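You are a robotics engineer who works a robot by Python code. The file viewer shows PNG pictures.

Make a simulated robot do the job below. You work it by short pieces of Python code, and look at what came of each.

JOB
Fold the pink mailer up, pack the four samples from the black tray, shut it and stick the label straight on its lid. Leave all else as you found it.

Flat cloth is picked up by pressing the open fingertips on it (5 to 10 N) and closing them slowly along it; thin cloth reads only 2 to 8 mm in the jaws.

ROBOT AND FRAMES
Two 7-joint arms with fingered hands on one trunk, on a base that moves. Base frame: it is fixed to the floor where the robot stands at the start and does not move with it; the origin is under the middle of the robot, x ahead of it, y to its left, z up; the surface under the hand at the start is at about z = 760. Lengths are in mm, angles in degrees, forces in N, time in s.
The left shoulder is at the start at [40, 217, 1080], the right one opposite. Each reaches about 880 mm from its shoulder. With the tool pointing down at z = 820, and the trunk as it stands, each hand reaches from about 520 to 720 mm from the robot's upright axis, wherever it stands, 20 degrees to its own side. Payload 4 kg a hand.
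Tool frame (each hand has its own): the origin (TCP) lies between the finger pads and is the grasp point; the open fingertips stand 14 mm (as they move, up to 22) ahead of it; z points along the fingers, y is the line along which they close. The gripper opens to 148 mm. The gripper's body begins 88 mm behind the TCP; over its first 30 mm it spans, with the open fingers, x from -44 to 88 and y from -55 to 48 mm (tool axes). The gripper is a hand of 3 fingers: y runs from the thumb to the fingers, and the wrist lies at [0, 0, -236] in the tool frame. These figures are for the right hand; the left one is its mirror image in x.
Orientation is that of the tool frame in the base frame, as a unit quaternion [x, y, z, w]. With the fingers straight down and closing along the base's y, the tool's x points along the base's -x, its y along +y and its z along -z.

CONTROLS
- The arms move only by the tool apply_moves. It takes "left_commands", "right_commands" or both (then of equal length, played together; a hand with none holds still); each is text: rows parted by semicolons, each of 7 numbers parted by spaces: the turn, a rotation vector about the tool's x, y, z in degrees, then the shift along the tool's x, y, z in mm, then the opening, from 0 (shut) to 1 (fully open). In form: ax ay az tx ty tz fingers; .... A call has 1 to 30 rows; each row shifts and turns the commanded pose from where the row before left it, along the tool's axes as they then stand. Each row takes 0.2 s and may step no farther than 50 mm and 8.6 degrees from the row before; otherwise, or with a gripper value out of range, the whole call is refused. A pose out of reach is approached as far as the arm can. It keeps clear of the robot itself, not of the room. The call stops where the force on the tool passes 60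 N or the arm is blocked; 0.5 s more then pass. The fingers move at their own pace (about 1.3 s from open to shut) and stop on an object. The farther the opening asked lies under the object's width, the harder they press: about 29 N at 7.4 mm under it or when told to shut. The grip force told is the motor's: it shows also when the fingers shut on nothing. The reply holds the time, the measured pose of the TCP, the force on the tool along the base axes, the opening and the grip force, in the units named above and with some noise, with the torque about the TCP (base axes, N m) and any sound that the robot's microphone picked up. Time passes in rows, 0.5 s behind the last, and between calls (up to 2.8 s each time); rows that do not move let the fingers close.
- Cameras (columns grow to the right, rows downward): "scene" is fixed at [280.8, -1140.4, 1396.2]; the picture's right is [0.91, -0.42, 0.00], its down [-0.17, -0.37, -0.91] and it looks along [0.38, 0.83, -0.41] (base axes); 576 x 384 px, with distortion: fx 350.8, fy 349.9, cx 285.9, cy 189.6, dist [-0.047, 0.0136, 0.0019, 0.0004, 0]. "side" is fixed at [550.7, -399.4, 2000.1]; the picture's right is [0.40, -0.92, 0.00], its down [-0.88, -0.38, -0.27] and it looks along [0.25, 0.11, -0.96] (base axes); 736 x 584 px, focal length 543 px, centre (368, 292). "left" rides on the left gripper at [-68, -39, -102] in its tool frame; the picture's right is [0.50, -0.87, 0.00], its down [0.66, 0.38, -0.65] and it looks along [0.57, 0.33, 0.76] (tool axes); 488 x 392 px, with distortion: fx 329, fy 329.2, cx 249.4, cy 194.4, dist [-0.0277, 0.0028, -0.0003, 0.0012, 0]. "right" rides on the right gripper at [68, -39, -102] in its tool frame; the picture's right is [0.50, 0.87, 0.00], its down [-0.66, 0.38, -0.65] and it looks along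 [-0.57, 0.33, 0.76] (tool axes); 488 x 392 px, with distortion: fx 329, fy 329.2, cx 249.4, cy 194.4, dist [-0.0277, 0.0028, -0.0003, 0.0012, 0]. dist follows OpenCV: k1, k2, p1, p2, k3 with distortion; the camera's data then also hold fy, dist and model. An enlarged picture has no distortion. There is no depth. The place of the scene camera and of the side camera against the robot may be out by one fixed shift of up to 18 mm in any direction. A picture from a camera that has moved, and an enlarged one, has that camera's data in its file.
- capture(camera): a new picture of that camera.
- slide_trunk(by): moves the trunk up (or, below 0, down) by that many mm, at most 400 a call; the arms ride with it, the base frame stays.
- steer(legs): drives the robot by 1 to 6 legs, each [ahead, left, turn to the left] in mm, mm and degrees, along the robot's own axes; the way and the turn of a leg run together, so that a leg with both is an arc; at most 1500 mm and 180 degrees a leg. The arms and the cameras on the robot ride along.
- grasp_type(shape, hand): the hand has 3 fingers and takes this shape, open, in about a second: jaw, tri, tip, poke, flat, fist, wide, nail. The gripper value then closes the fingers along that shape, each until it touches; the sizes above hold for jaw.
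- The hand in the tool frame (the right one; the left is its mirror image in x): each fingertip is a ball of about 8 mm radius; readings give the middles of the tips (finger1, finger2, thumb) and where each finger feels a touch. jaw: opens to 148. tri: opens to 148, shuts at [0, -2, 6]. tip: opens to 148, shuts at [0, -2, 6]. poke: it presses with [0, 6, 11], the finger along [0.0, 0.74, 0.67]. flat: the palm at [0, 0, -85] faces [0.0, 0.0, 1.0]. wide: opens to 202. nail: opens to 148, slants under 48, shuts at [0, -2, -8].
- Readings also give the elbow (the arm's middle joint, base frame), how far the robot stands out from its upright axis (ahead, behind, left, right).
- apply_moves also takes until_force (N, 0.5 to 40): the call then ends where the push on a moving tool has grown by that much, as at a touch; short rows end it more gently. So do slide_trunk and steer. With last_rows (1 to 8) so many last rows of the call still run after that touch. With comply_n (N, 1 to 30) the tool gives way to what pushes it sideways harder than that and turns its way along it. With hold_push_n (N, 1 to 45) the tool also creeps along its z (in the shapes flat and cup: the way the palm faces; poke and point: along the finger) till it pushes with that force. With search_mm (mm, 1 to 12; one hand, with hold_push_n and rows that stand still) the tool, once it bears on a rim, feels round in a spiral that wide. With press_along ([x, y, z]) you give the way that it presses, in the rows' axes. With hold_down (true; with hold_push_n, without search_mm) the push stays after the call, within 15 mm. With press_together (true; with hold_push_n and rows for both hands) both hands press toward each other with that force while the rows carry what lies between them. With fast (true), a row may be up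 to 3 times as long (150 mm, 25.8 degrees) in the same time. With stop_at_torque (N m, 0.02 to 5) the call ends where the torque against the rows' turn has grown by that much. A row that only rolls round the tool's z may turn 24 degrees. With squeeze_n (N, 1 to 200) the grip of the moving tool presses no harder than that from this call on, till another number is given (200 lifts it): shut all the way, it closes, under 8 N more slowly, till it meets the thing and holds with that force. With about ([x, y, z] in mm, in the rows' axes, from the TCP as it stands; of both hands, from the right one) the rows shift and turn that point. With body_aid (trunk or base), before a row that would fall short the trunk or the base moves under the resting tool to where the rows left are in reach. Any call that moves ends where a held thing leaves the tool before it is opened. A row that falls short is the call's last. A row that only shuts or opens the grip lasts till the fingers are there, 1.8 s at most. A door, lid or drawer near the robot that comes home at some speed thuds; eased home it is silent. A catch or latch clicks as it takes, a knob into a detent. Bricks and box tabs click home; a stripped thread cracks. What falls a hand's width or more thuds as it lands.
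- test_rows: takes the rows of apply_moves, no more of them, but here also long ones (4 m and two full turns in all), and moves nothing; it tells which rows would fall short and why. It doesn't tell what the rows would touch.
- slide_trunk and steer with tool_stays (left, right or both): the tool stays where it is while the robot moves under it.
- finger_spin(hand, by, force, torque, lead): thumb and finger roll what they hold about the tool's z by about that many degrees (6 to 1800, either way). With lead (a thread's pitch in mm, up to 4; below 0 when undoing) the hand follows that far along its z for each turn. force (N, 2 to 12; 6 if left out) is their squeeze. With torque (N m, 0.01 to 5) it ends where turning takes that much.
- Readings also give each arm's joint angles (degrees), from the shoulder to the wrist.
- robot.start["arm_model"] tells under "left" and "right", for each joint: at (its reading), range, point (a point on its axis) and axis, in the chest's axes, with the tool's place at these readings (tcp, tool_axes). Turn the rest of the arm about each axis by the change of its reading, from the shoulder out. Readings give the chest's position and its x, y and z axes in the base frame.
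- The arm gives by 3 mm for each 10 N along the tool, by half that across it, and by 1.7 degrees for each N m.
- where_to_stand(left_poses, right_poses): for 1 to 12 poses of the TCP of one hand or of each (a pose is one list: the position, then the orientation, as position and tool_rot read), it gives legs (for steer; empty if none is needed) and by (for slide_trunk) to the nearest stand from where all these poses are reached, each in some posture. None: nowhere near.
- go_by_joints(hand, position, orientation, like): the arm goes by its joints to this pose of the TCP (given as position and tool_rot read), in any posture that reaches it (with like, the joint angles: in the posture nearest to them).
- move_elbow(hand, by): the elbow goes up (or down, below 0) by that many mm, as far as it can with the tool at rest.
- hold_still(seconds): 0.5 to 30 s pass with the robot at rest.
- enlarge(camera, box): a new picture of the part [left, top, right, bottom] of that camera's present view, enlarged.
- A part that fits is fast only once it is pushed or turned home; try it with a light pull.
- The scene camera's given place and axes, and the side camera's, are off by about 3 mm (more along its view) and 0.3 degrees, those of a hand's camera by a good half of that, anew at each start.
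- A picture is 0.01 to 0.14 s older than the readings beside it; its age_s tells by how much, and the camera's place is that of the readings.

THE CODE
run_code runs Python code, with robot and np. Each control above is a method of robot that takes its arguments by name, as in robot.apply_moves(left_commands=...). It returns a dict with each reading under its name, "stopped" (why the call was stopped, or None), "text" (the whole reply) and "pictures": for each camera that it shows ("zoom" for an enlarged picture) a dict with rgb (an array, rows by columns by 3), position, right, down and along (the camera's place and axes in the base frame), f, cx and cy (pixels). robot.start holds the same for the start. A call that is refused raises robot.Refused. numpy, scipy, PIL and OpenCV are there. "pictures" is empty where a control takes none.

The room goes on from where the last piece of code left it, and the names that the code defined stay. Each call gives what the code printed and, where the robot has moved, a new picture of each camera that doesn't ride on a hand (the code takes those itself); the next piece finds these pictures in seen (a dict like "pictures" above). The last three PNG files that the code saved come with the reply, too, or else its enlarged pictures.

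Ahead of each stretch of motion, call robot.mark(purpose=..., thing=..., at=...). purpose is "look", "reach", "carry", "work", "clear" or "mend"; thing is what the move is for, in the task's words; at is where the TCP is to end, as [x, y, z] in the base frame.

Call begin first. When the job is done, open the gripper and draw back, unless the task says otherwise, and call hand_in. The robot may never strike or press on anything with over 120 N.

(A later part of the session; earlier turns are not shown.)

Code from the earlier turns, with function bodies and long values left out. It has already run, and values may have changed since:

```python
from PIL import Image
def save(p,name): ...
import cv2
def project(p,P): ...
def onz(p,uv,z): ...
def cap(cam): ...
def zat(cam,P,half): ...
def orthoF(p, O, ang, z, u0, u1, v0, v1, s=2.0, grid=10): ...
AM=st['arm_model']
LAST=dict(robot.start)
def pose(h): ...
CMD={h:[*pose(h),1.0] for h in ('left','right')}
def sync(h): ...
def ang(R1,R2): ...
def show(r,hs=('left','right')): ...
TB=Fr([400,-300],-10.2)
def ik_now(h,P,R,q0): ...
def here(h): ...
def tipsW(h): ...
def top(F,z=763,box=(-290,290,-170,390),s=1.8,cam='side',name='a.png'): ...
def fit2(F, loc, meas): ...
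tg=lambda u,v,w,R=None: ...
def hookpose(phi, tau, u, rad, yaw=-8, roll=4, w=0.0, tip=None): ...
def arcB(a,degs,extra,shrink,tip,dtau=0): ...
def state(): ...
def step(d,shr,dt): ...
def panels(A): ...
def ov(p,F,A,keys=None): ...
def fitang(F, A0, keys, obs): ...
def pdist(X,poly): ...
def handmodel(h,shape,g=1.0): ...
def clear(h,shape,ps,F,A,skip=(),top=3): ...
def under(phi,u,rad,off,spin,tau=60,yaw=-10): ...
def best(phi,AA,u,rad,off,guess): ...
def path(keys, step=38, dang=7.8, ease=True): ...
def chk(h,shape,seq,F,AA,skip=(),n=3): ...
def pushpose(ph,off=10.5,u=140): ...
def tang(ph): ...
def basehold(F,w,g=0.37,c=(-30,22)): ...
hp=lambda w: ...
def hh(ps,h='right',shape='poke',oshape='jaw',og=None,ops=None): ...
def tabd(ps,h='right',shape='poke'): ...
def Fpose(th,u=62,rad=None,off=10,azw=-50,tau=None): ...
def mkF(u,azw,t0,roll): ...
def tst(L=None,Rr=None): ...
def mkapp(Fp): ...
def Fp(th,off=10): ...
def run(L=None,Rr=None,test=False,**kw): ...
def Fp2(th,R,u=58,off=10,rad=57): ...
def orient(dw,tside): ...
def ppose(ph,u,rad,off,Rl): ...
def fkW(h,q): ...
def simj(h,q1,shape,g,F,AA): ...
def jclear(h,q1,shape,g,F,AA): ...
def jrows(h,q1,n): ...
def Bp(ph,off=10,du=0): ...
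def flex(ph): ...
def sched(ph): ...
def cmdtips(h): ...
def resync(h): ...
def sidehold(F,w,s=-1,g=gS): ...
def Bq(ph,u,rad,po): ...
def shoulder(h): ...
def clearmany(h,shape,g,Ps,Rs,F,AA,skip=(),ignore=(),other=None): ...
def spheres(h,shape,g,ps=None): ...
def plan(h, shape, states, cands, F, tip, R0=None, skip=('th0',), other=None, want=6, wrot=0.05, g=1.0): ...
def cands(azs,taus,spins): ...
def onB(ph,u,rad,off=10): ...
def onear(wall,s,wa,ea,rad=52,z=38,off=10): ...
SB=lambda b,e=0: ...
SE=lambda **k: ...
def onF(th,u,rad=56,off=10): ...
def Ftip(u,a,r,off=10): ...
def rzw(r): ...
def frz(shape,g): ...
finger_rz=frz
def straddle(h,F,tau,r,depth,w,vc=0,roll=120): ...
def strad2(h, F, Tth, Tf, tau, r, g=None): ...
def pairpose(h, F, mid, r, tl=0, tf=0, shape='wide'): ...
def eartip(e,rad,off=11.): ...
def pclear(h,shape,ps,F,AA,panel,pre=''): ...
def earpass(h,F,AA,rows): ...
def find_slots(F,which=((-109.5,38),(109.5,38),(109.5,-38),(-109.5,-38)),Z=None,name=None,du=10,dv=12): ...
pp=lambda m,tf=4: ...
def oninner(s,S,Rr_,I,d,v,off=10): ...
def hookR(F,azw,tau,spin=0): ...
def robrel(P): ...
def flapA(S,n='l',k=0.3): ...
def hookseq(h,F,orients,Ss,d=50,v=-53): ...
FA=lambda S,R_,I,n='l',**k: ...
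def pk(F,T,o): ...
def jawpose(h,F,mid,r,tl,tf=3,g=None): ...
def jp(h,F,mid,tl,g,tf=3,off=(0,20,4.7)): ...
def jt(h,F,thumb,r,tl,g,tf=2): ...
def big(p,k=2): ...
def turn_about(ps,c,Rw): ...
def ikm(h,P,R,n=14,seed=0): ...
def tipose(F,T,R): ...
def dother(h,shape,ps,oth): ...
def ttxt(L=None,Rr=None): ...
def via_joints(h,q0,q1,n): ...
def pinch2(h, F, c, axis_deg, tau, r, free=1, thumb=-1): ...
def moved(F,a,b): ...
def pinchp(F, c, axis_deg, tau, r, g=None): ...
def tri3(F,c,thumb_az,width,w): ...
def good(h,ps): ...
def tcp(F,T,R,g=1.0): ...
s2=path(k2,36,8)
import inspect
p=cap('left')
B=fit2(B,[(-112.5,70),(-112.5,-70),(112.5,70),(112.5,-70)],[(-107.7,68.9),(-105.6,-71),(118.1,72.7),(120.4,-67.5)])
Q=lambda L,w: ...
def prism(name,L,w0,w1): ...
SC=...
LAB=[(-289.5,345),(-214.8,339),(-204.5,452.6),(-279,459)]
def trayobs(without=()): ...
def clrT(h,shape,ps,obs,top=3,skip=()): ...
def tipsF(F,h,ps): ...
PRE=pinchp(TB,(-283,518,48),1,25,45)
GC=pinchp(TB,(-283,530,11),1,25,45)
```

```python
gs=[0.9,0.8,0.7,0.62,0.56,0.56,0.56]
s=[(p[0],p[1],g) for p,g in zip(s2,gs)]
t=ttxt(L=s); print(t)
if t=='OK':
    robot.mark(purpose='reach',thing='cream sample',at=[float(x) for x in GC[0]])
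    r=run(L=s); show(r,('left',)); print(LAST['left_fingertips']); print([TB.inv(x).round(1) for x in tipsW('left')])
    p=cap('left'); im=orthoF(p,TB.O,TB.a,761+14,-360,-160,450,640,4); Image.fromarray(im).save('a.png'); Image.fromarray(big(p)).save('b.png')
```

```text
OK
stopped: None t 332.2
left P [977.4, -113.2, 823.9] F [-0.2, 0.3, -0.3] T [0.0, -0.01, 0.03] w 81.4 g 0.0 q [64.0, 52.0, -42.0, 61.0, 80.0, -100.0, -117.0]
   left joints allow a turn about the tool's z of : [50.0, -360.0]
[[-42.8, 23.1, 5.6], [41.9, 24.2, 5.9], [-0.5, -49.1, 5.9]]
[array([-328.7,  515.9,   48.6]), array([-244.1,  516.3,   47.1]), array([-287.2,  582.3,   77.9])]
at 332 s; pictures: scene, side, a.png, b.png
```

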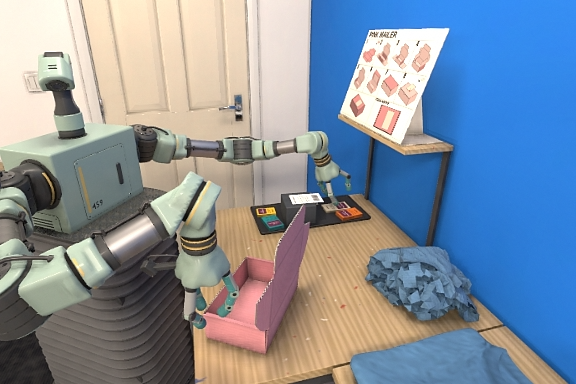

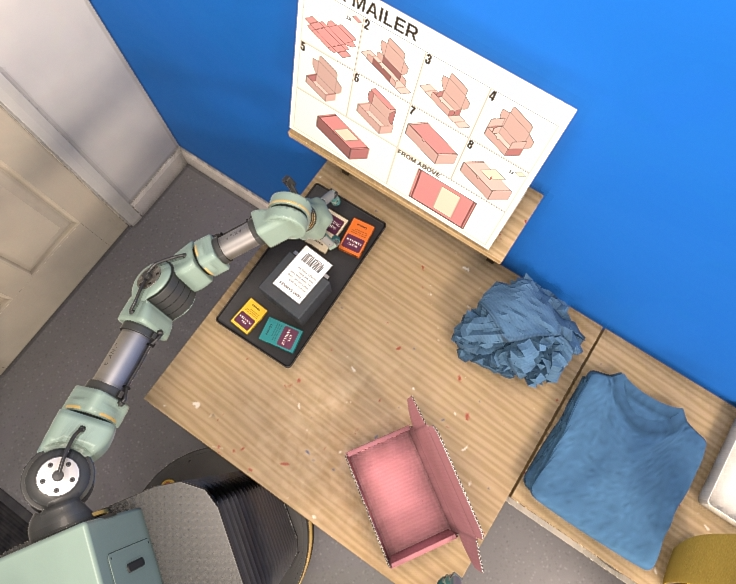

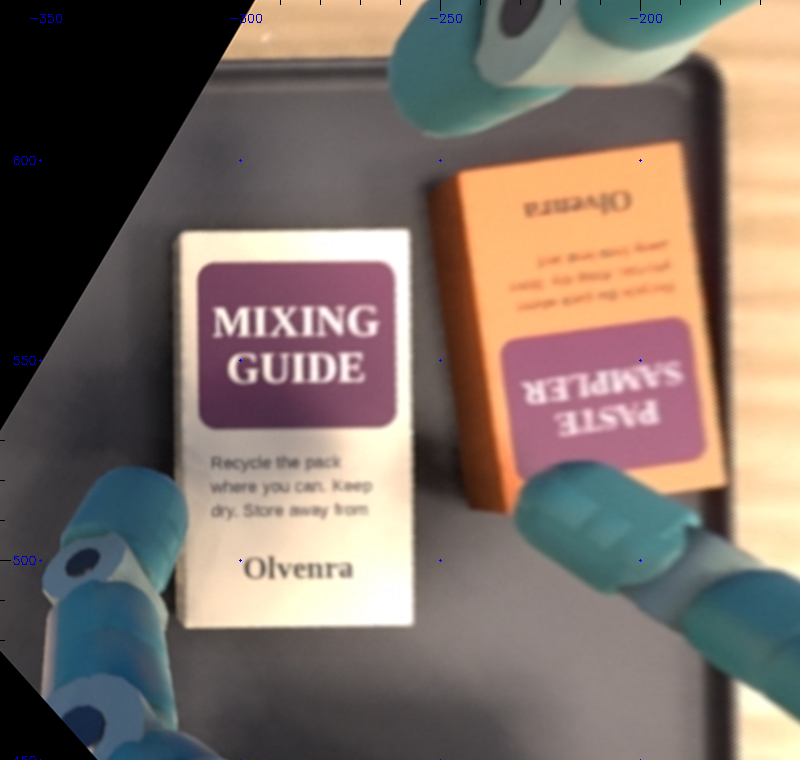

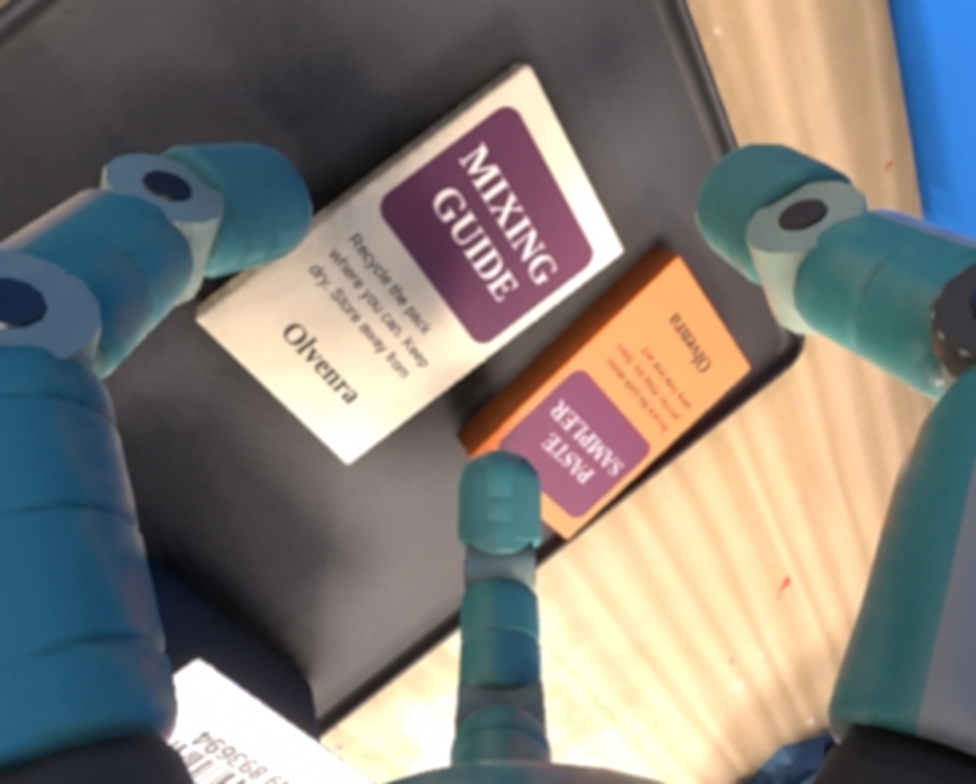

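```python
r=robot.capture(camera='left'); print([k for k in r.keys()])
p=cap('left'); print(TB.inv(np.array(p['position'])).round(1))
print(TB.inv(CMD['left'][0]).round(1),TB.inv(pose('left')[0]).round(1), ang(CMD['left'][1],pose('left')[1]))
im=big(p).copy()
for t in tipsW('left'):
    uv=project(p,t)[0]*2; d=np.linalg.norm(t-np.array(p['position'])); cv2.circle(im,(int(uv[0]),int(uv[1])),int(2*329*9/d),(255,0,0),1)
Image.fromarray(im).save('a.png')
for nm,uv in dict(c_nl=(199,318),c_nr=(348,463),c_fr=(623,248),c_fl=(527,65)).items():
    print(nm,[TB.inv(onz(p,np.array(uv)/2-0.25,761+w)).round(1) for w in (14,16)])
for nm,uv in dict(o_fl=(680,256),o_fr=(750,369),o_nr=(567,540)).items():
    print(nm,[TB.inv(onz(p,np.array(uv)/2-0.25,761+w)).round(1) for w in (17,19)])
for nm,uv in dict(o_fl0=(662,246),o_nl0=(459,436)).items():
    print(nm,[TB.inv(onz(p,np.array(uv)/2-0.25,761+w)).round(1) for w in (1,3)])
```

```text
['stopped', 'text', 'taken', 'pictures']
[-353.1  526.5  173.3]
[-283.3  535.9   62.9] [-286.1  535.2   62.9] 0.734081974067967
c_nl [array([-313.5,  484. ,   14. ]), array([-314. ,  484.6,   16. ])]
c_nr [array([-257.2,  484.3,   14. ]), array([-258.5,  484.9,   16. ])]
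c_fr [array([-258.9,  582.9,   14. ]), array([-260.1,  582.2,   16. ])]
c_fl [array([-314.9,  581.7,   14. ]), array([-315.4,  581. ,   16. ])]
o_fl [array([-247.,  596.,   17.]), array([-248.3,  595.1,   19. ])]
o_fr [array([-193.2,  602.8,   17. ]), array([-195.2,  601.8,   19. ])]
o_nr [array([-181.7,  518.9,   17. ]), array([-183.9,  519. ,   19. ])]
o_fl0 [array([-243.2,  599. ,    1. ]), array([-244.5,  598.2,    3. ])]
o_nl0 [array([-232.4,  512.1,    1. ]), array([-233.8,  512.3,    3. ])]
at 332 s; pictures: a.png
```

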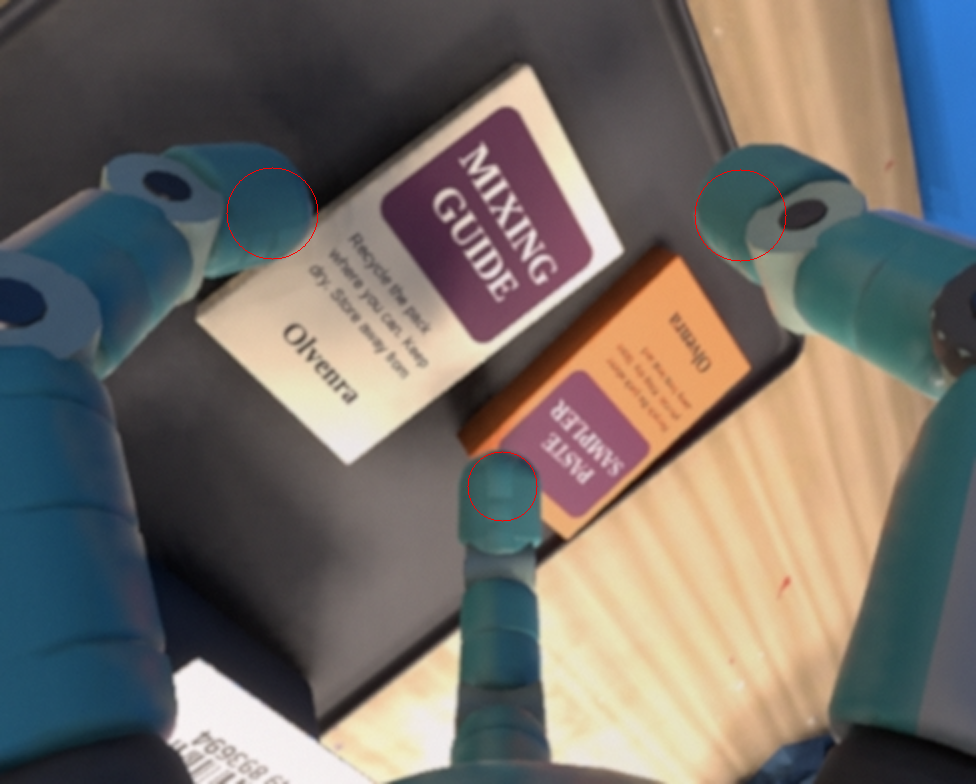

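```python
SC['cream']=([(-313.5,484),(-257.2,484.3),(-258.5,582.9),(-314.9,581.7)],14); SC['orange']=([(-234.5,512),(-181.7,519.5),(-193.2,602.8),(-246.5,596)],17)
sync('left')
GC=pinchp(TB,(-286,529,11.5),0.7,25,45); K1=pinchp(TB,(-286,522,30),0.7,25,45)
s=path([here('left'),K1,GC],step=10); s=[(p[0],p[1],0.5) for p in s]
print([clrT('left','jaw',p,trayobs(),1) for p in s])
r=run(L=s,until_force=3); show(r,('left',)); print([TB.inv(x).round(1) for x in tipsW('left')])
p=cap('left'); Image.fromarray(big(p)).save('b.png')
```

```text
[[(16.2, 'f20.0', 'orange_s3')], [(9.1, 'f20.0', 'orange_s3')], [(3.4, 'f20.0', 'orange_s3')], [(-0.8, 'f20.5', 'orange_s3')], [(-3.3, 'f20.5', 'orange_s3')]]
stopped: stopped in row 5 (left hand): the force on the tool changed by as much as was asked; the commanded pose now lies on the row's line, as far along as the tool got t 334.6
left P [987.7, -117.4, 790.0] F [0.5, 0.1, 0.8] T [-0.02, 0.01, -0.03] w 73.3 g 0.0 q [62.0, 49.0, -43.0, 56.0, 76.0, -93.0, -122.0]
   left_touch : [None, [36.7, 27.3, 15.2], None]
   left joints allow a turn about the tool's z of : [50.0, -360.0]
   stopped in row 5 (left hand) : the force on the tool changed by as much as was asked; the commanded pose now lies on the row's line, as far along as the tool got
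[array([-322.6,  527.2,   13.9]), array([-244.3,  529.4,   15. ]), array([-285.5,  589.4,   42.4])]
at 335 s; pictures: scene, side, b.png
```

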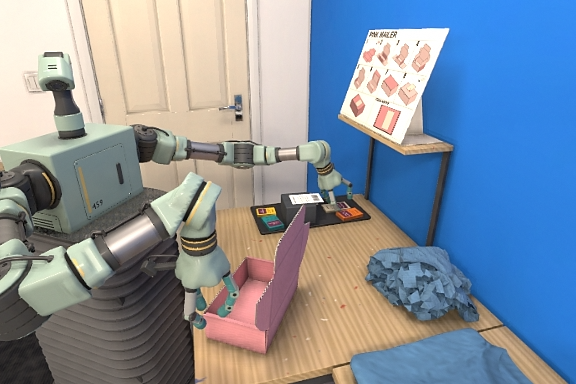

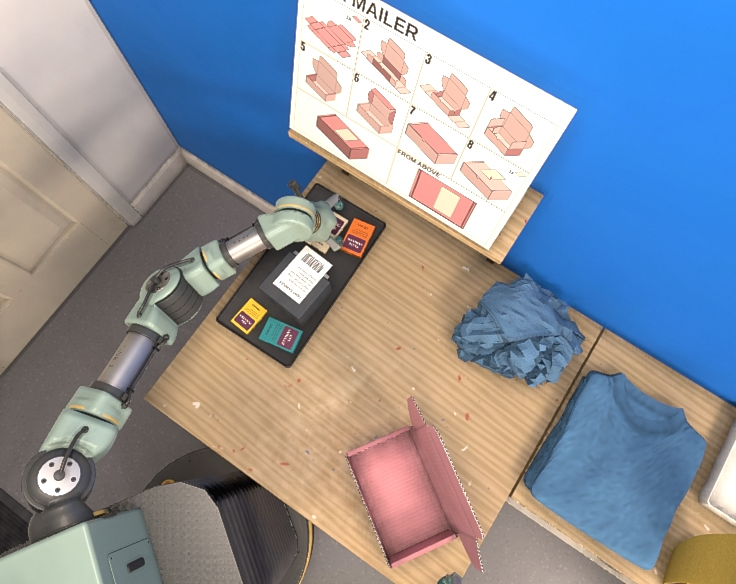

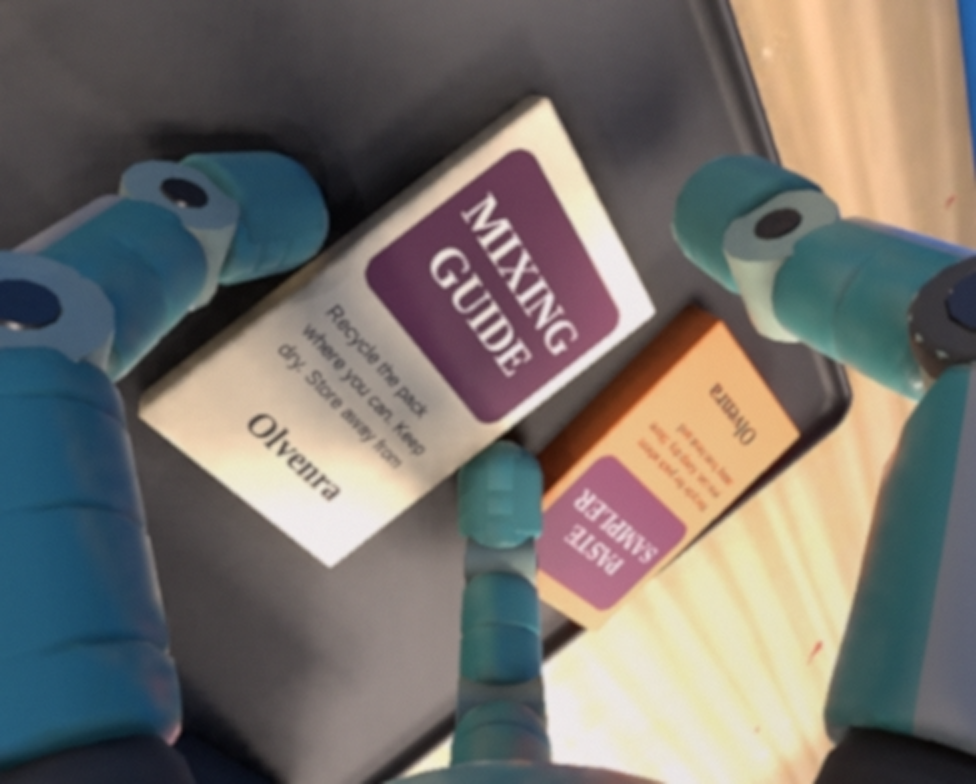

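```python
for nm,uv in dict(c_nl=(141,409),c_nr=(331,567),c_fr=(655,311),c_fl=(546,97)).items():
    print(nm,[TB.inv(onz(p,np.array(uv)/2-0.25,761+w)).round(1) for w in (14,16)])
for nm,uv in dict(c_fl0=(531,96),o_fl0=(694,303)).items():
    print(nm,[TB.inv(onz(p,np.array(uv)/2-0.25,761+w)).round(1) for w in (1,4,7)])
P,R,g=here('left'); P1=P+TB.d((-2,0,0.3))
robot.mark(purpose='work',thing='cream sample',at=[float(x) for x in P1])
r=run(L=[(P1,R,0.0),(P1,R,0.0),(P1,R,0.0)],squeeze_n=10); show(r,('left',)); print(LAST['left_fingertips'],[TB.inv(x).round(1) for x in tipsW('left')])
p=cap('left'); Image.fromarray(big(p)).save('b.png')
```

```text
c_nl [array([-313.3,  485. ,   14. ]), array([-313.9,  485.9,   16. ])]
c_nr [array([-256.5,  484.7,   14. ]), array([-258.1,  485.5,   16. ])]
c_fr [array([-258.,  582.,   14.]), array([-259.5,  581.3,   16. ])]
c_fl [array([-314.1,  581.4,   14. ]), array([-314.6,  580.7,   16. ])]
c_fl0 [array([-312.2,  583.3,    1. ]), array([-313.1,  582.3,    4. ]), array([-313.9,  581.2,    7. ])]
o_fl0 [array([-242.4,  597.4,    1. ]), array([-244.8,  596.1,    4. ]), array([-247.2,  594.7,    7. ])]
stopped: None t 335.9
left P [987.9, -114.6, 788.4] F [0.2, -0.6, -0.3] T [-0.01, 0.01, 0.02] w 52.0 g 0.0 q [62.0, 49.0, -42.0, 56.0, 76.0, -93.0, -122.0]
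   left_mean force : [0.48, 0.0, -0.07]
   left_touch : [[-28.4, 20.5, 8.7], [29.0, 20.7, 8.6], None]
   right_mean force : [0.06, -0.32, 0.0]
   left joints allow a turn about the tool's z of : [50.0, -360.0]
[[-36.3, 20.0, 6.5], [36.9, 19.3, 6.2], [0.1, -27.9, 6.1]] [array([-322.8,  529.8,   13.4]), array([-249.6,  531.5,   13.3]), array([-286.9,  573.7,   33.6])]
at 336 s; pictures: scene, side, b.png
```

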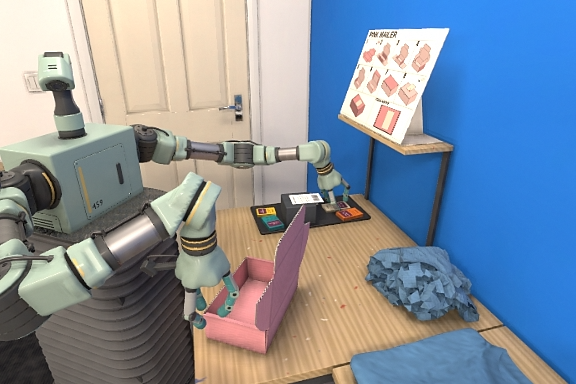

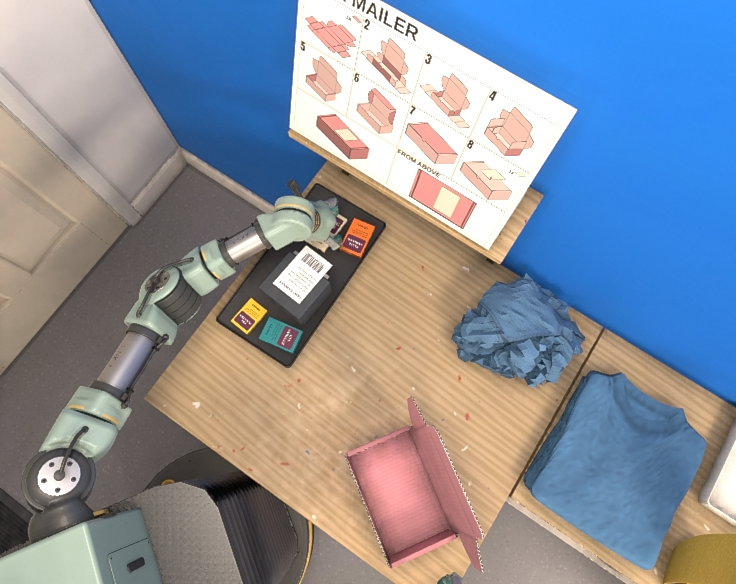

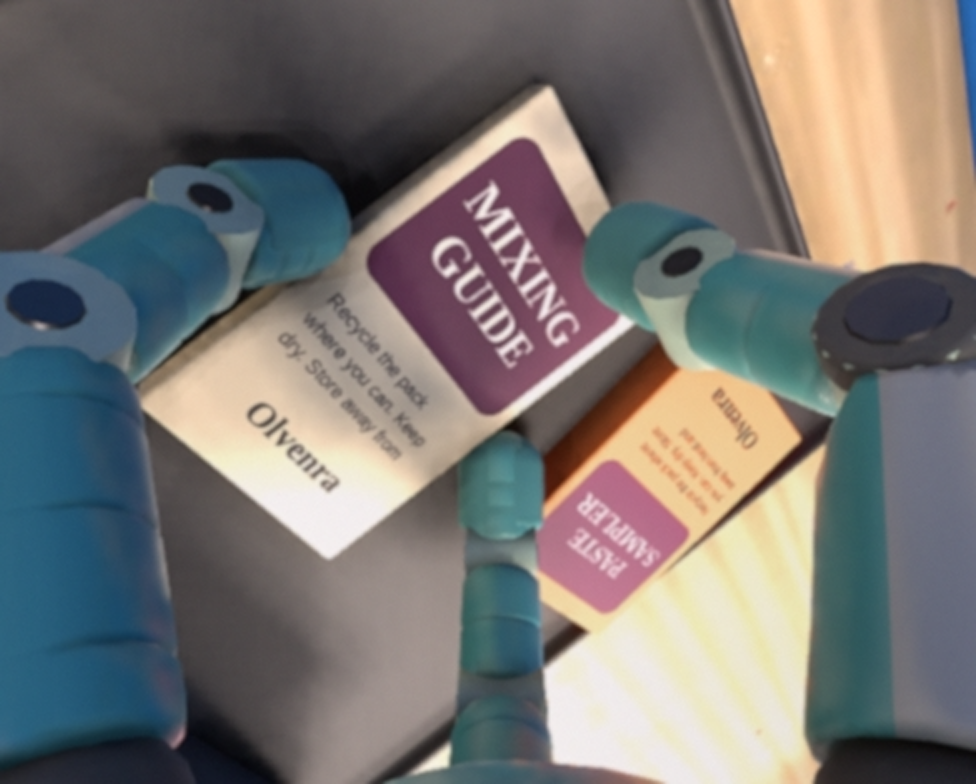

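```python
P,R,g=here('left')
robot.mark(purpose='carry',thing='cream sample',at=[float(x) for x in B.p((-42,12,26))])
r=run(L=[(P,R,0.0),(P,R,0.0),(P+[0,0,5],R,0.0),(P+[0,0,15],R,0.0),(P+[0,0,30],R,0.0)]); show(r,('left',)); print(LAST['left_fingertips'],[TB.inv(x).round(1) for x in tipsW('left')])
p=cap('left'); Image.fromarray(big(p)).save('b.png')
save(zat('scene',TB.p((-286,530,40)),45),'a.png')
```

```text
stopped: None t 338.1
left P [988.0, -114.5, 820.0] F [-0.1, 0.1, -0.2] T [0.0, 0.01, 0.02] w 13.4 g 0.0 q [64.0, 50.0, -42.0, 57.0, 78.0, -98.0, -120.0]
   left joints allow a turn about the tool's z of : [50.0, -360.0]
[[-20.9, 12.2, 6.2], [23.0, 13.3, 6.7], [0.1, -4.4, 5.6]] [array([-307.6,  537.1,   48.4]), array([-263.7,  537. ,   47.1]), array([-286.7,  552.2,   55.8])]
at 338 s; pictures: scene, side, b.png, a.png
```

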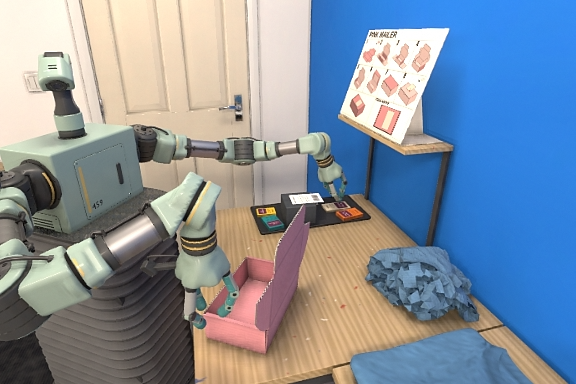

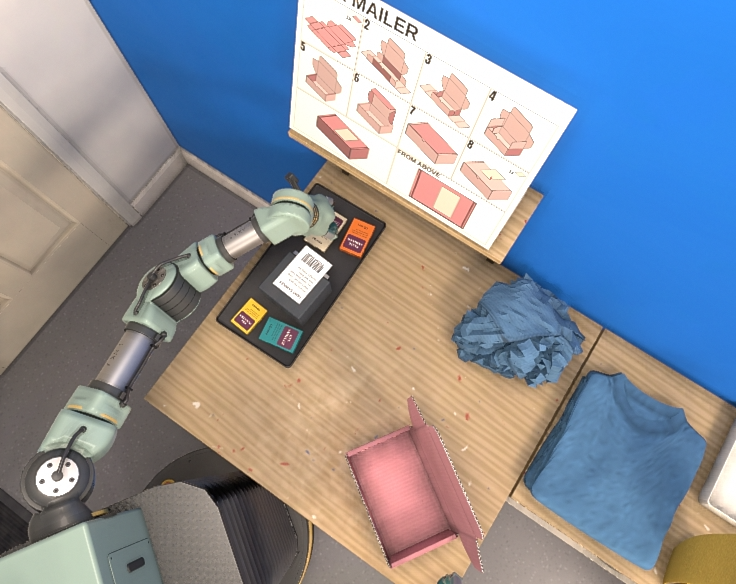

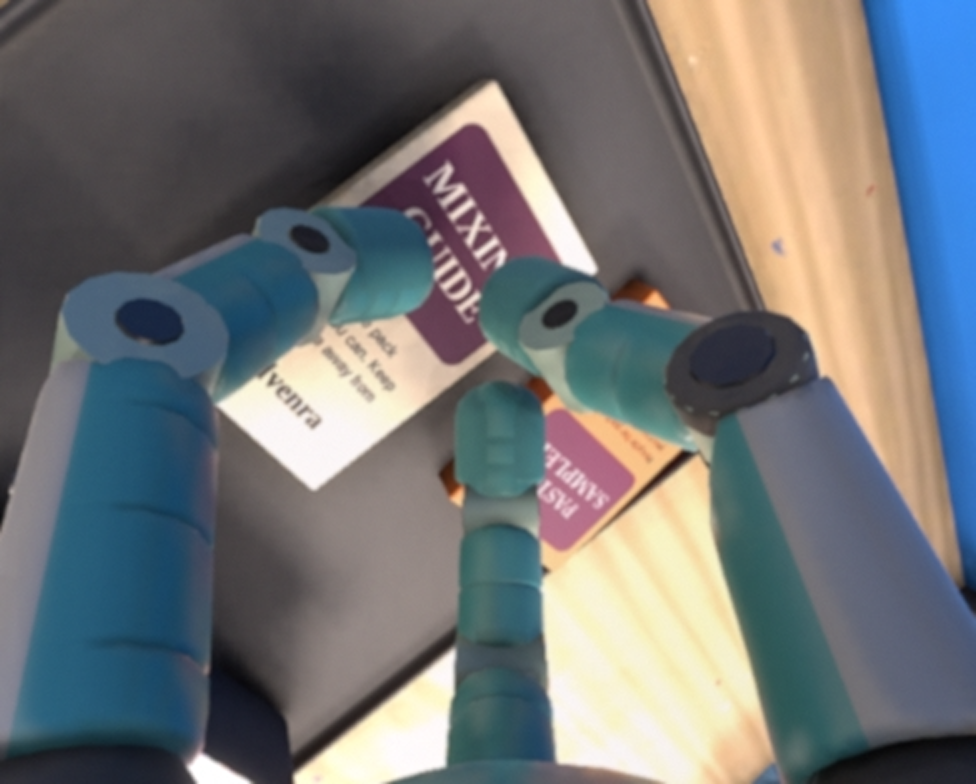

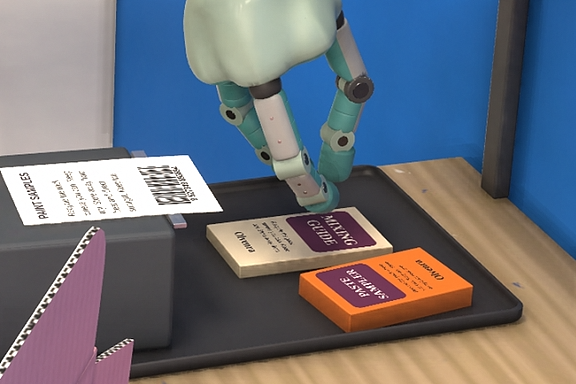

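```python
for nm,uv in dict(c_nr=(314,490),c_fr=(598,270),c_fl=(497,81)).items():
    print(nm,[TB.inv(onz(p,np.array(uv)/2-0.25,761+w)).round(1) for w in (14,)])
print(TB.inv(CMD['left'][0]).round(1),TB.inv(pose('left')[0]).round(1))
```

```text
c_nr [array([-259.5,  486.8,   14. ])]
c_fr [array([-260. ,  585.6,   14. ])]
c_fl [array([-316.7,  585.5,   14. ])]
[-285.8  546.1   59.3] [-286.7  545.9   59. ]
at 338 s; pictures: none, as the robot has not moved
```

```python
SC['cream']=([(-316,486.5),(-259.5,486.8),(-260,585.6),(-316.7,585.5)],14)
GC=pinchp(TB,(-288,533,12.5),0.3,25,47); K1=pinchp(TB,(-288,533,36),0.3,25,47)
s=path([here('left'),K1,GC],step=9); s=[(p[0],p[1],0.53) for p in s]
robot.mark(purpose='mend',thing='cream sample',at=[float(x) for x in GC[0]])
r=run(L=s,until_force=3); show(r,('left',)); print([TB.inv(x).round(1) for x in tipsW('left')])
T=[TB.inv(x) for x in tipsW('left')]
if max(T[0][2],T[1][2])<16.5:
    P,R,g=here('left')
    r=run(L=[(P,R,0.37)]*8,squeeze_n=14); show(r,('left',)); print(LAST['left_fingertips'],[TB.inv(x).round(1) for x in tipsW('left')])
p=cap('left'); Image.fromarray(big(p)).save('b.png')
save(zat('scene',TB.p((-286,530,40)),45),'a.png')
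```

```text
stopped: stopped in row 5 (left hand): the force on the tool changed by as much as was asked; the commanded pose now lies on the row's line, as far along as the tool got t 341.0
left P [995.2, -112.9, 790.3] F [0.2, 0.3, 0.4] T [0.04, -0.01, -0.03] w 78.0 g 0.1 q [62.0, 49.0, -42.0, 53.0, 75.0, -92.0, -125.0]
   left joints allow a turn about the tool's z of : [40.0, -360.0]
   stopped in row 5 (left hand) : the force on the tool changed by as much as was asked; the commanded pose now lies on the row's line, as far along as the tool got
[array([-330.5,  534.1,   14. ]), array([-249.1,  534.3,   14.3]), array([-289.8,  597.4,   44.2])]
stopped: None t 343.7
left P [994.5, -114.0, 793.5] F [1.7, -1.1, 6.0] T [-0.06, 0.05, -0.02] w 55.2 g 0.0 q [63.0, 49.0, -42.0, 53.0, 75.0, -92.0, -125.0]
   left_mean force : [1.14, -0.14, 3.29]
   left_touch : [[-28.4, 21.1, 12.6], [29.1, 21.6, 12.8], None]
   right_mean force : [-0.12, 0.13, -0.02]
   left joints allow a turn about the tool's z of : [40.0, -360.0]
[[-32.1, 17.7, 5.5], [31.9, 17.9, 5.8], [-0.1, -34.7, 6.1]] [array([-320.3,  538.2,   19.9]), array([-256.3,  538.7,   19.7]), array([-288.7,  586.2,   41.7])]
at 344 s; pictures: scene, side, b.png, a.png
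```

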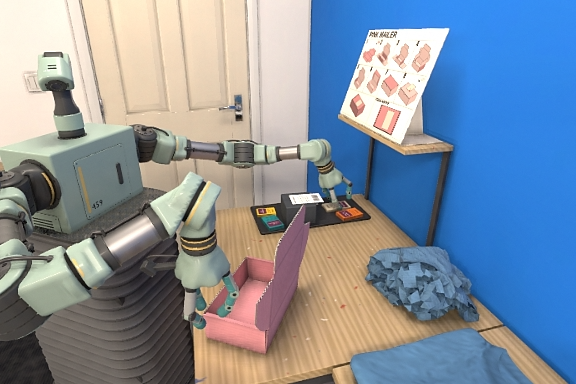

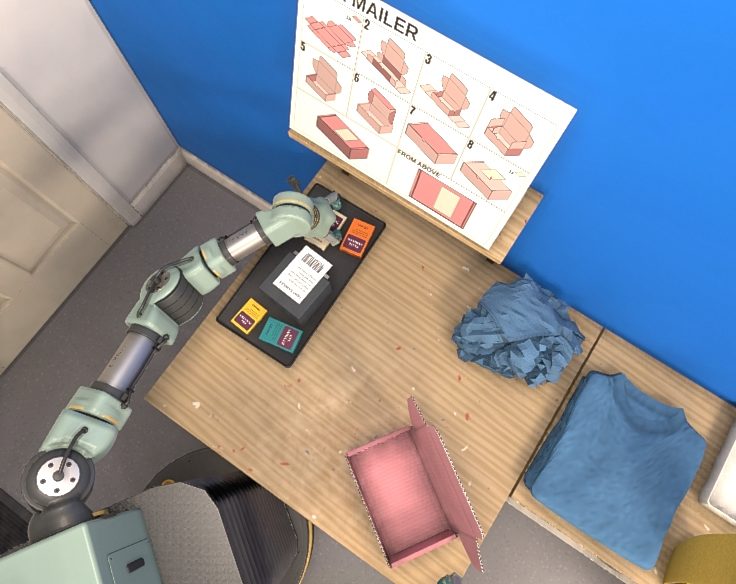

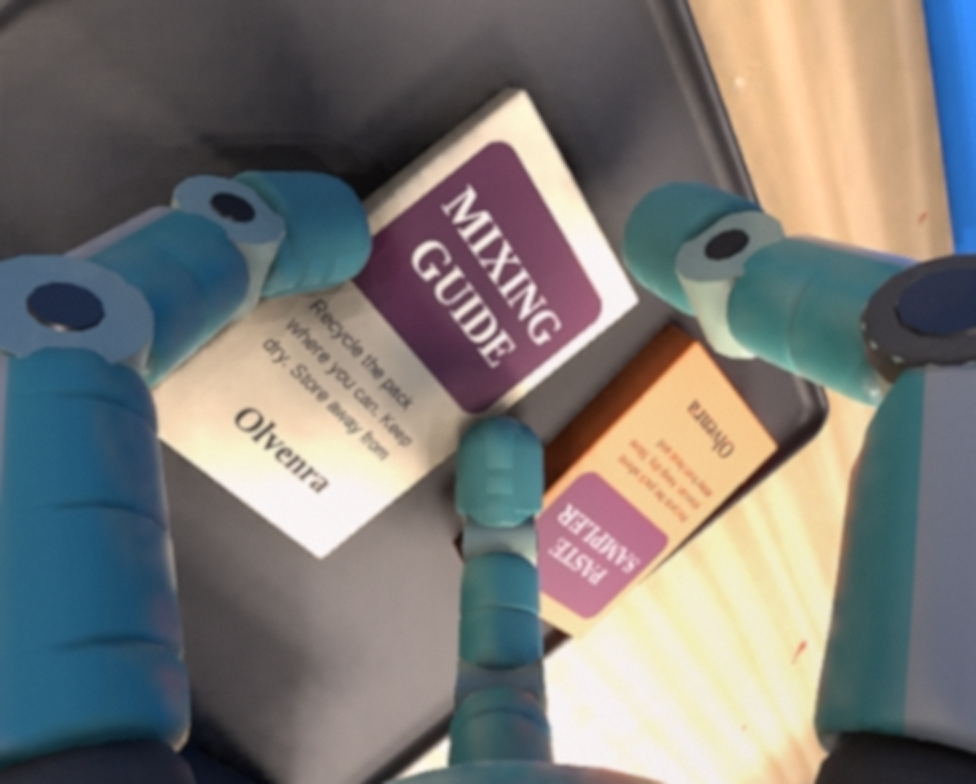

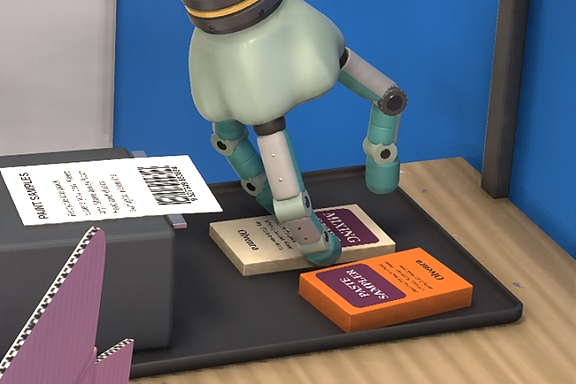

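```python
print(LAST['stands out'],LAST['robot x, y, heading'],LAST['trunk travel left (down, up)'])
for nm,uv in dict(c_nr=(322,557),c_fr=(639,300),c_fl=(525,90)).items():
    print(nm,[TB.inv(onz(p,np.array(uv)/2-0.25,761+w)).round(1) for w in (13,)])
for tau in (0,4,8,12,16):
    ps=pinchp(TB,(-288,530,12.5),0,tau,47); q,e=ik_now('left',ps[0],ps[1],np.array(LAST['left_joint angles'],float)); print(tau,np.round(q),round(e,1),tipsF(TB,'left',ps),clrT('left','jaw',ps,trayobs(('cream',)),2))
print(AM['left']['range']); print(finger_rz('jaw',0.46)); print(TB.inv(fkW('left',np.array(LAST['left_joint angles'],float))[2][1]))
save(zat('scene',TB.p((-286,500,200)),110),'a.png')
Z=top(TB,z=761,box=(-450,300,-420,150),s=1.2,name='b.png')
Z=top(TB,z=1117,box=(-450,250,380,700),s=1.2,name='c.png')
```

```text
[684.0, 276.0, 668.0, 497.0] [127.7, -106.1, -43.0] [-247.0, 259.0]
c_nr [array([-262.2,  488.7,   13. ])]
c_fr [array([-264.4,  587.3,   13. ])]
c_fl [array([-321.1,  586. ,   13. ])]
0 [  74.   37.  -17.   24.   58. -113. -138.] 54.8 {'th0.0': [-288.0, 600.5, 12.5], 'f10.0': [-328.7, 530.0, 12.5], 'f20.0': [-247.3, 530.0, 12.5], 'wrist': [-288.0, 553.5, 254.5], 'cam': [-362.0, 596.5, 124.5]} [(-1.5, 'f20.5', 'orange_s3'), (-1.5, 'f20.5', 'orange_top')]
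4 [  73.   36.  -17.   24.   58. -109. -139.] 38.2 {'th0.0': [-288.0, 600.3, 17.4], 'f10.0': [-328.7, 530.0, 12.5], 'f20.0': [-247.3, 530.0, 12.5], 'wrist': [-288.0, 536.6, 255.5], 'cam': [-362.0, 588.5, 128.9]} [(-1.5, 'f20.5', 'orange_s3'), (-1.5, 'f20.5', 'orange_top')]
8 [  73.   36.  -18.   24.   58. -105. -140.] 22.3 {'th0.0': [-288.0, 599.8, 22.3], 'f10.0': [-328.7, 530.0, 12.5], 'f20.0': [-247.3, 530.0, 12.5], 'wrist': [-288.0, 519.6, 255.4], 'cam': [-362.0, 580.3, 132.7]} [(-1.6, 'f20.5', 'orange_s3'), (-1.6, 'f20.5', 'orange_top')]
12 [  79.   36.  -41.   14.   73.  -92. -145.] 4.3 {'th0.0': [-288.0, 599.0, 27.2], 'f10.0': [-328.7, 530.0, 12.5], 'f20.0': [-247.3, 530.0, 12.5], 'wrist': [-288.0, 502.7, 254.1], 'cam': [-362.0, 571.8, 135.9]} [(-1.7, 'f20.5', 'orange_s3'), (-1.7, 'f20.5', 'orange_top')]
16 [  72.   42.  -43.   32.   78.  -96. -135.] 0.1 {'th0.0': [-288.0, 597.8, 31.9], 'f10.0': [-328.7, 530.0, 12.5], 'f20.0': [-247.3, 530.0, 12.5], 'wrist': [-288.0, 485.9, 251.6], 'cam': [-362.0, 563.1, 138.5]} [(-1.8, 'f20.5', 'orange_s3'), (-1.8, 'f20.5', 'orange_top')]
[[-66.0, 170.0], [-23.0, 147.0], [-147.0, 147.0], [2.0, 144.0], [-164.0, 164.0], [-164.0, 164.0], [-172.0, 172.0]]
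[(42.04, 6), (np.float64(52.05031528556353), np.float64(-14.70733174225045)), (np.float64(61.75416996836524), np.float64(-46.24834003772297)), (np.float64(35.0), np.float64(-92.0))]
[-302.01199357 -146.52003138  312.01540332]
at 344 s; pictures: a.png, b.png, c.png
```

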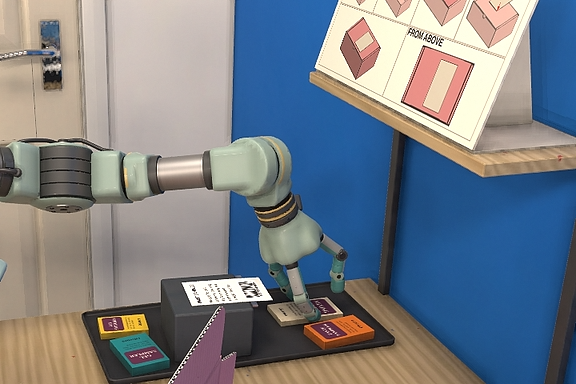

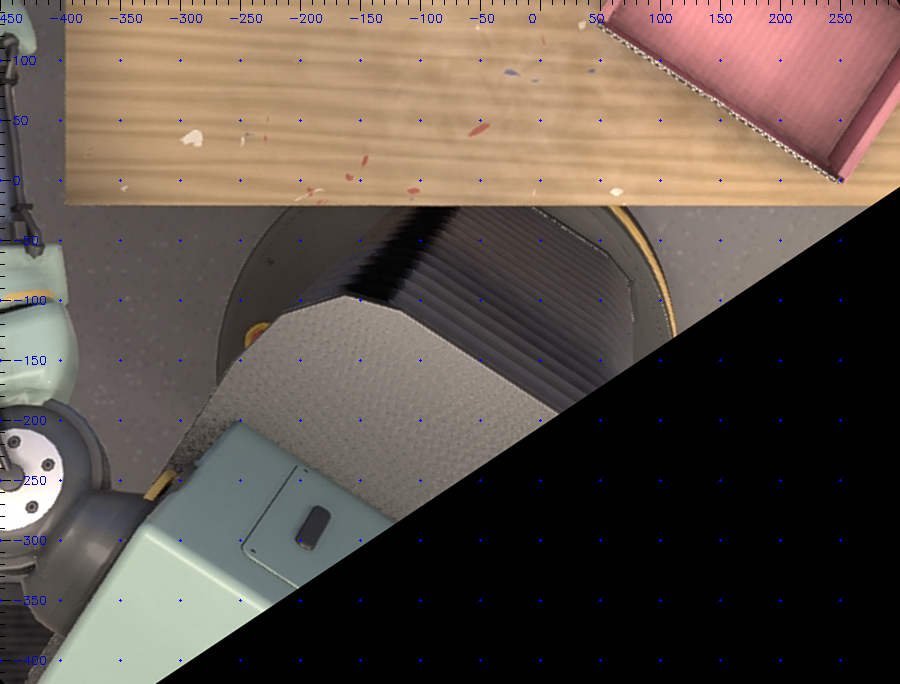

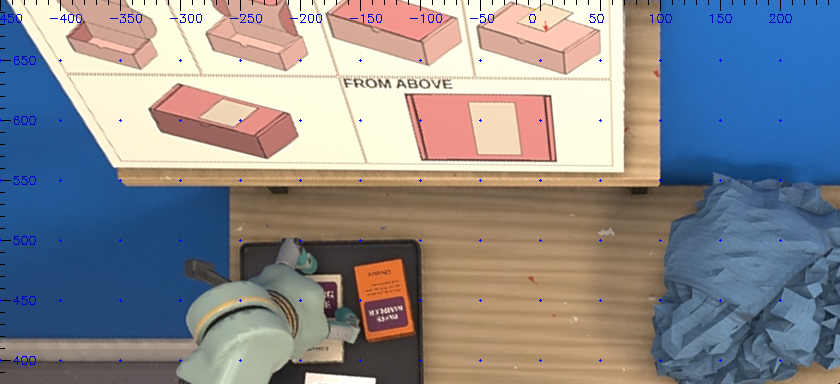

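```python
T=np.array([TB.inv(x) for x in tipsW('left')]); c0=(T[0]+T[1])/2
P,R,g=here('left'); cc=TB.inv(P+R@np.array([0,17.8,5.7])); print(c0,cc)
K=[pinchp(TB,(cc[0]-2*f,cc[1]-45*f,cc[2]),0.3,25-21*f,35.6,0.37) for f in (0.5,1)]
s=path([here('left')]+K,step=8,dang=4)
print([clrT('left','jaw',p,trayobs(('cream',)),1) for p in s])
G=pinchp(TB,(-290,489,13),0,4,47); print(clrT('left','jaw',G,trayobs(('cream',)),4))
print(ttxt(L=s+[G]))
for ps in (s[-1],G):
    print(ik_now('left',ps[0],ps[1],np.array(LAST['left_joint angles'],float)))
```

```text
[-288.29809787  538.44538027   19.83109743] [-289.43503638  538.90322995   16.64887436]
[[(9.3, 'f20.5', 'orange_s3')], [(10.8, 'f20.5', 'orange_s3')], [(12.3, 'f20.5', 'orange_s0')], [(14.7, 'f20.5', 'orange_s0')], [(16.9, 'f22.3', 'label')], [(15.1, 'f22.3', 'label')]]
[(14.2, 'f22.3', 'label'), (15.2, 'f22.0', 'label'), (18.3, 'f20.0', 'orange_s0'), (18.3, 'f20.0', 'orange_s3')]
OK
(array([  76.66663548,   38.69034878,  -43.89584899,   21.43451764,
         84.90131497, -107.99136312, -134.75407944]), np.float64(0.2863936498534043))
(array([  77.40838043,   37.69249006,  -44.30004721,   18.67694686,
         83.9546165 , -106.24522832, -136.99243826]), np.float64(0.1909123240576578))
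at 344 s; pictures: scene, side
```

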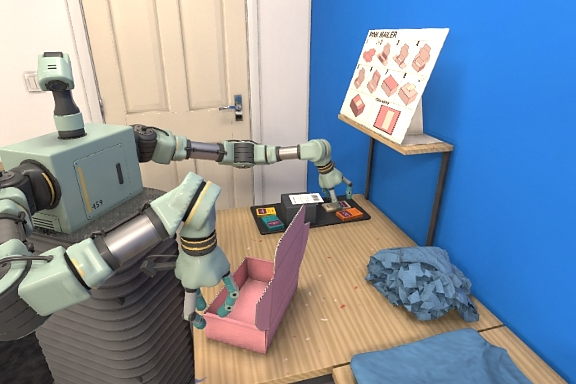

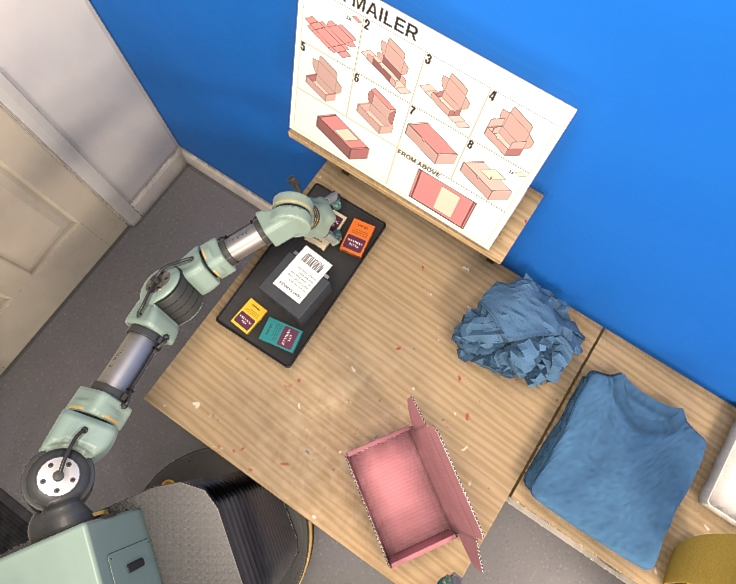

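```python
K=[pinchp(TB,(cc[0]-2*f,cc[1]-47*f,cc[2]+0.5*f),0.3,25-20*f,35.6,0.37) for f in (0.5,1)]
s=path([here('left')]+K,step=8,dang=4)
robot.mark(purpose='mend',thing='cream sample',at=[float(x) for x in s[-1][0]])
r=run(L=s); show(r,('left',)); print(LAST['left_fingertips'],[TB.inv(x).round(1) for x in tipsW('left')])
p=cap('left'); Image.fromarray(big(p)).save('b.png')
im=orthoF(p,TB.O,TB.a,761+13,-360,-200,420,580,4); Image.fromarray(im).save('c.png')
save(zat('scene',TB.p((-286,500,40)),45),'a.png')
```

```text
stopped: None t 345.8
left P [952.4, -103.9, 787.7] F [0.8, -0.5, 3.9] T [0.02, 0.07, -0.03] w 55.0 g 0.1 q [73.0, 41.0, -41.0, 30.0, 86.0, -110.0, -130.0]
   left_touch : [[-29.7, 21.1, 13.4], [29.2, 21.0, 14.1], None]
   left joints allow a turn about the tool's z of : [40.0, -300.0]
[[-31.6, 18.9, 6.2], [31.1, 19.2, 6.1], [-0.1, -34.7, 6.1]] [array([-322.4,  490.6,   18.8]), array([-259.7,  490.4,   19. ]), array([-291. ,  544. ,   23.7])]
at 346 s; pictures: scene, side, b.png, c.png, a.png
```

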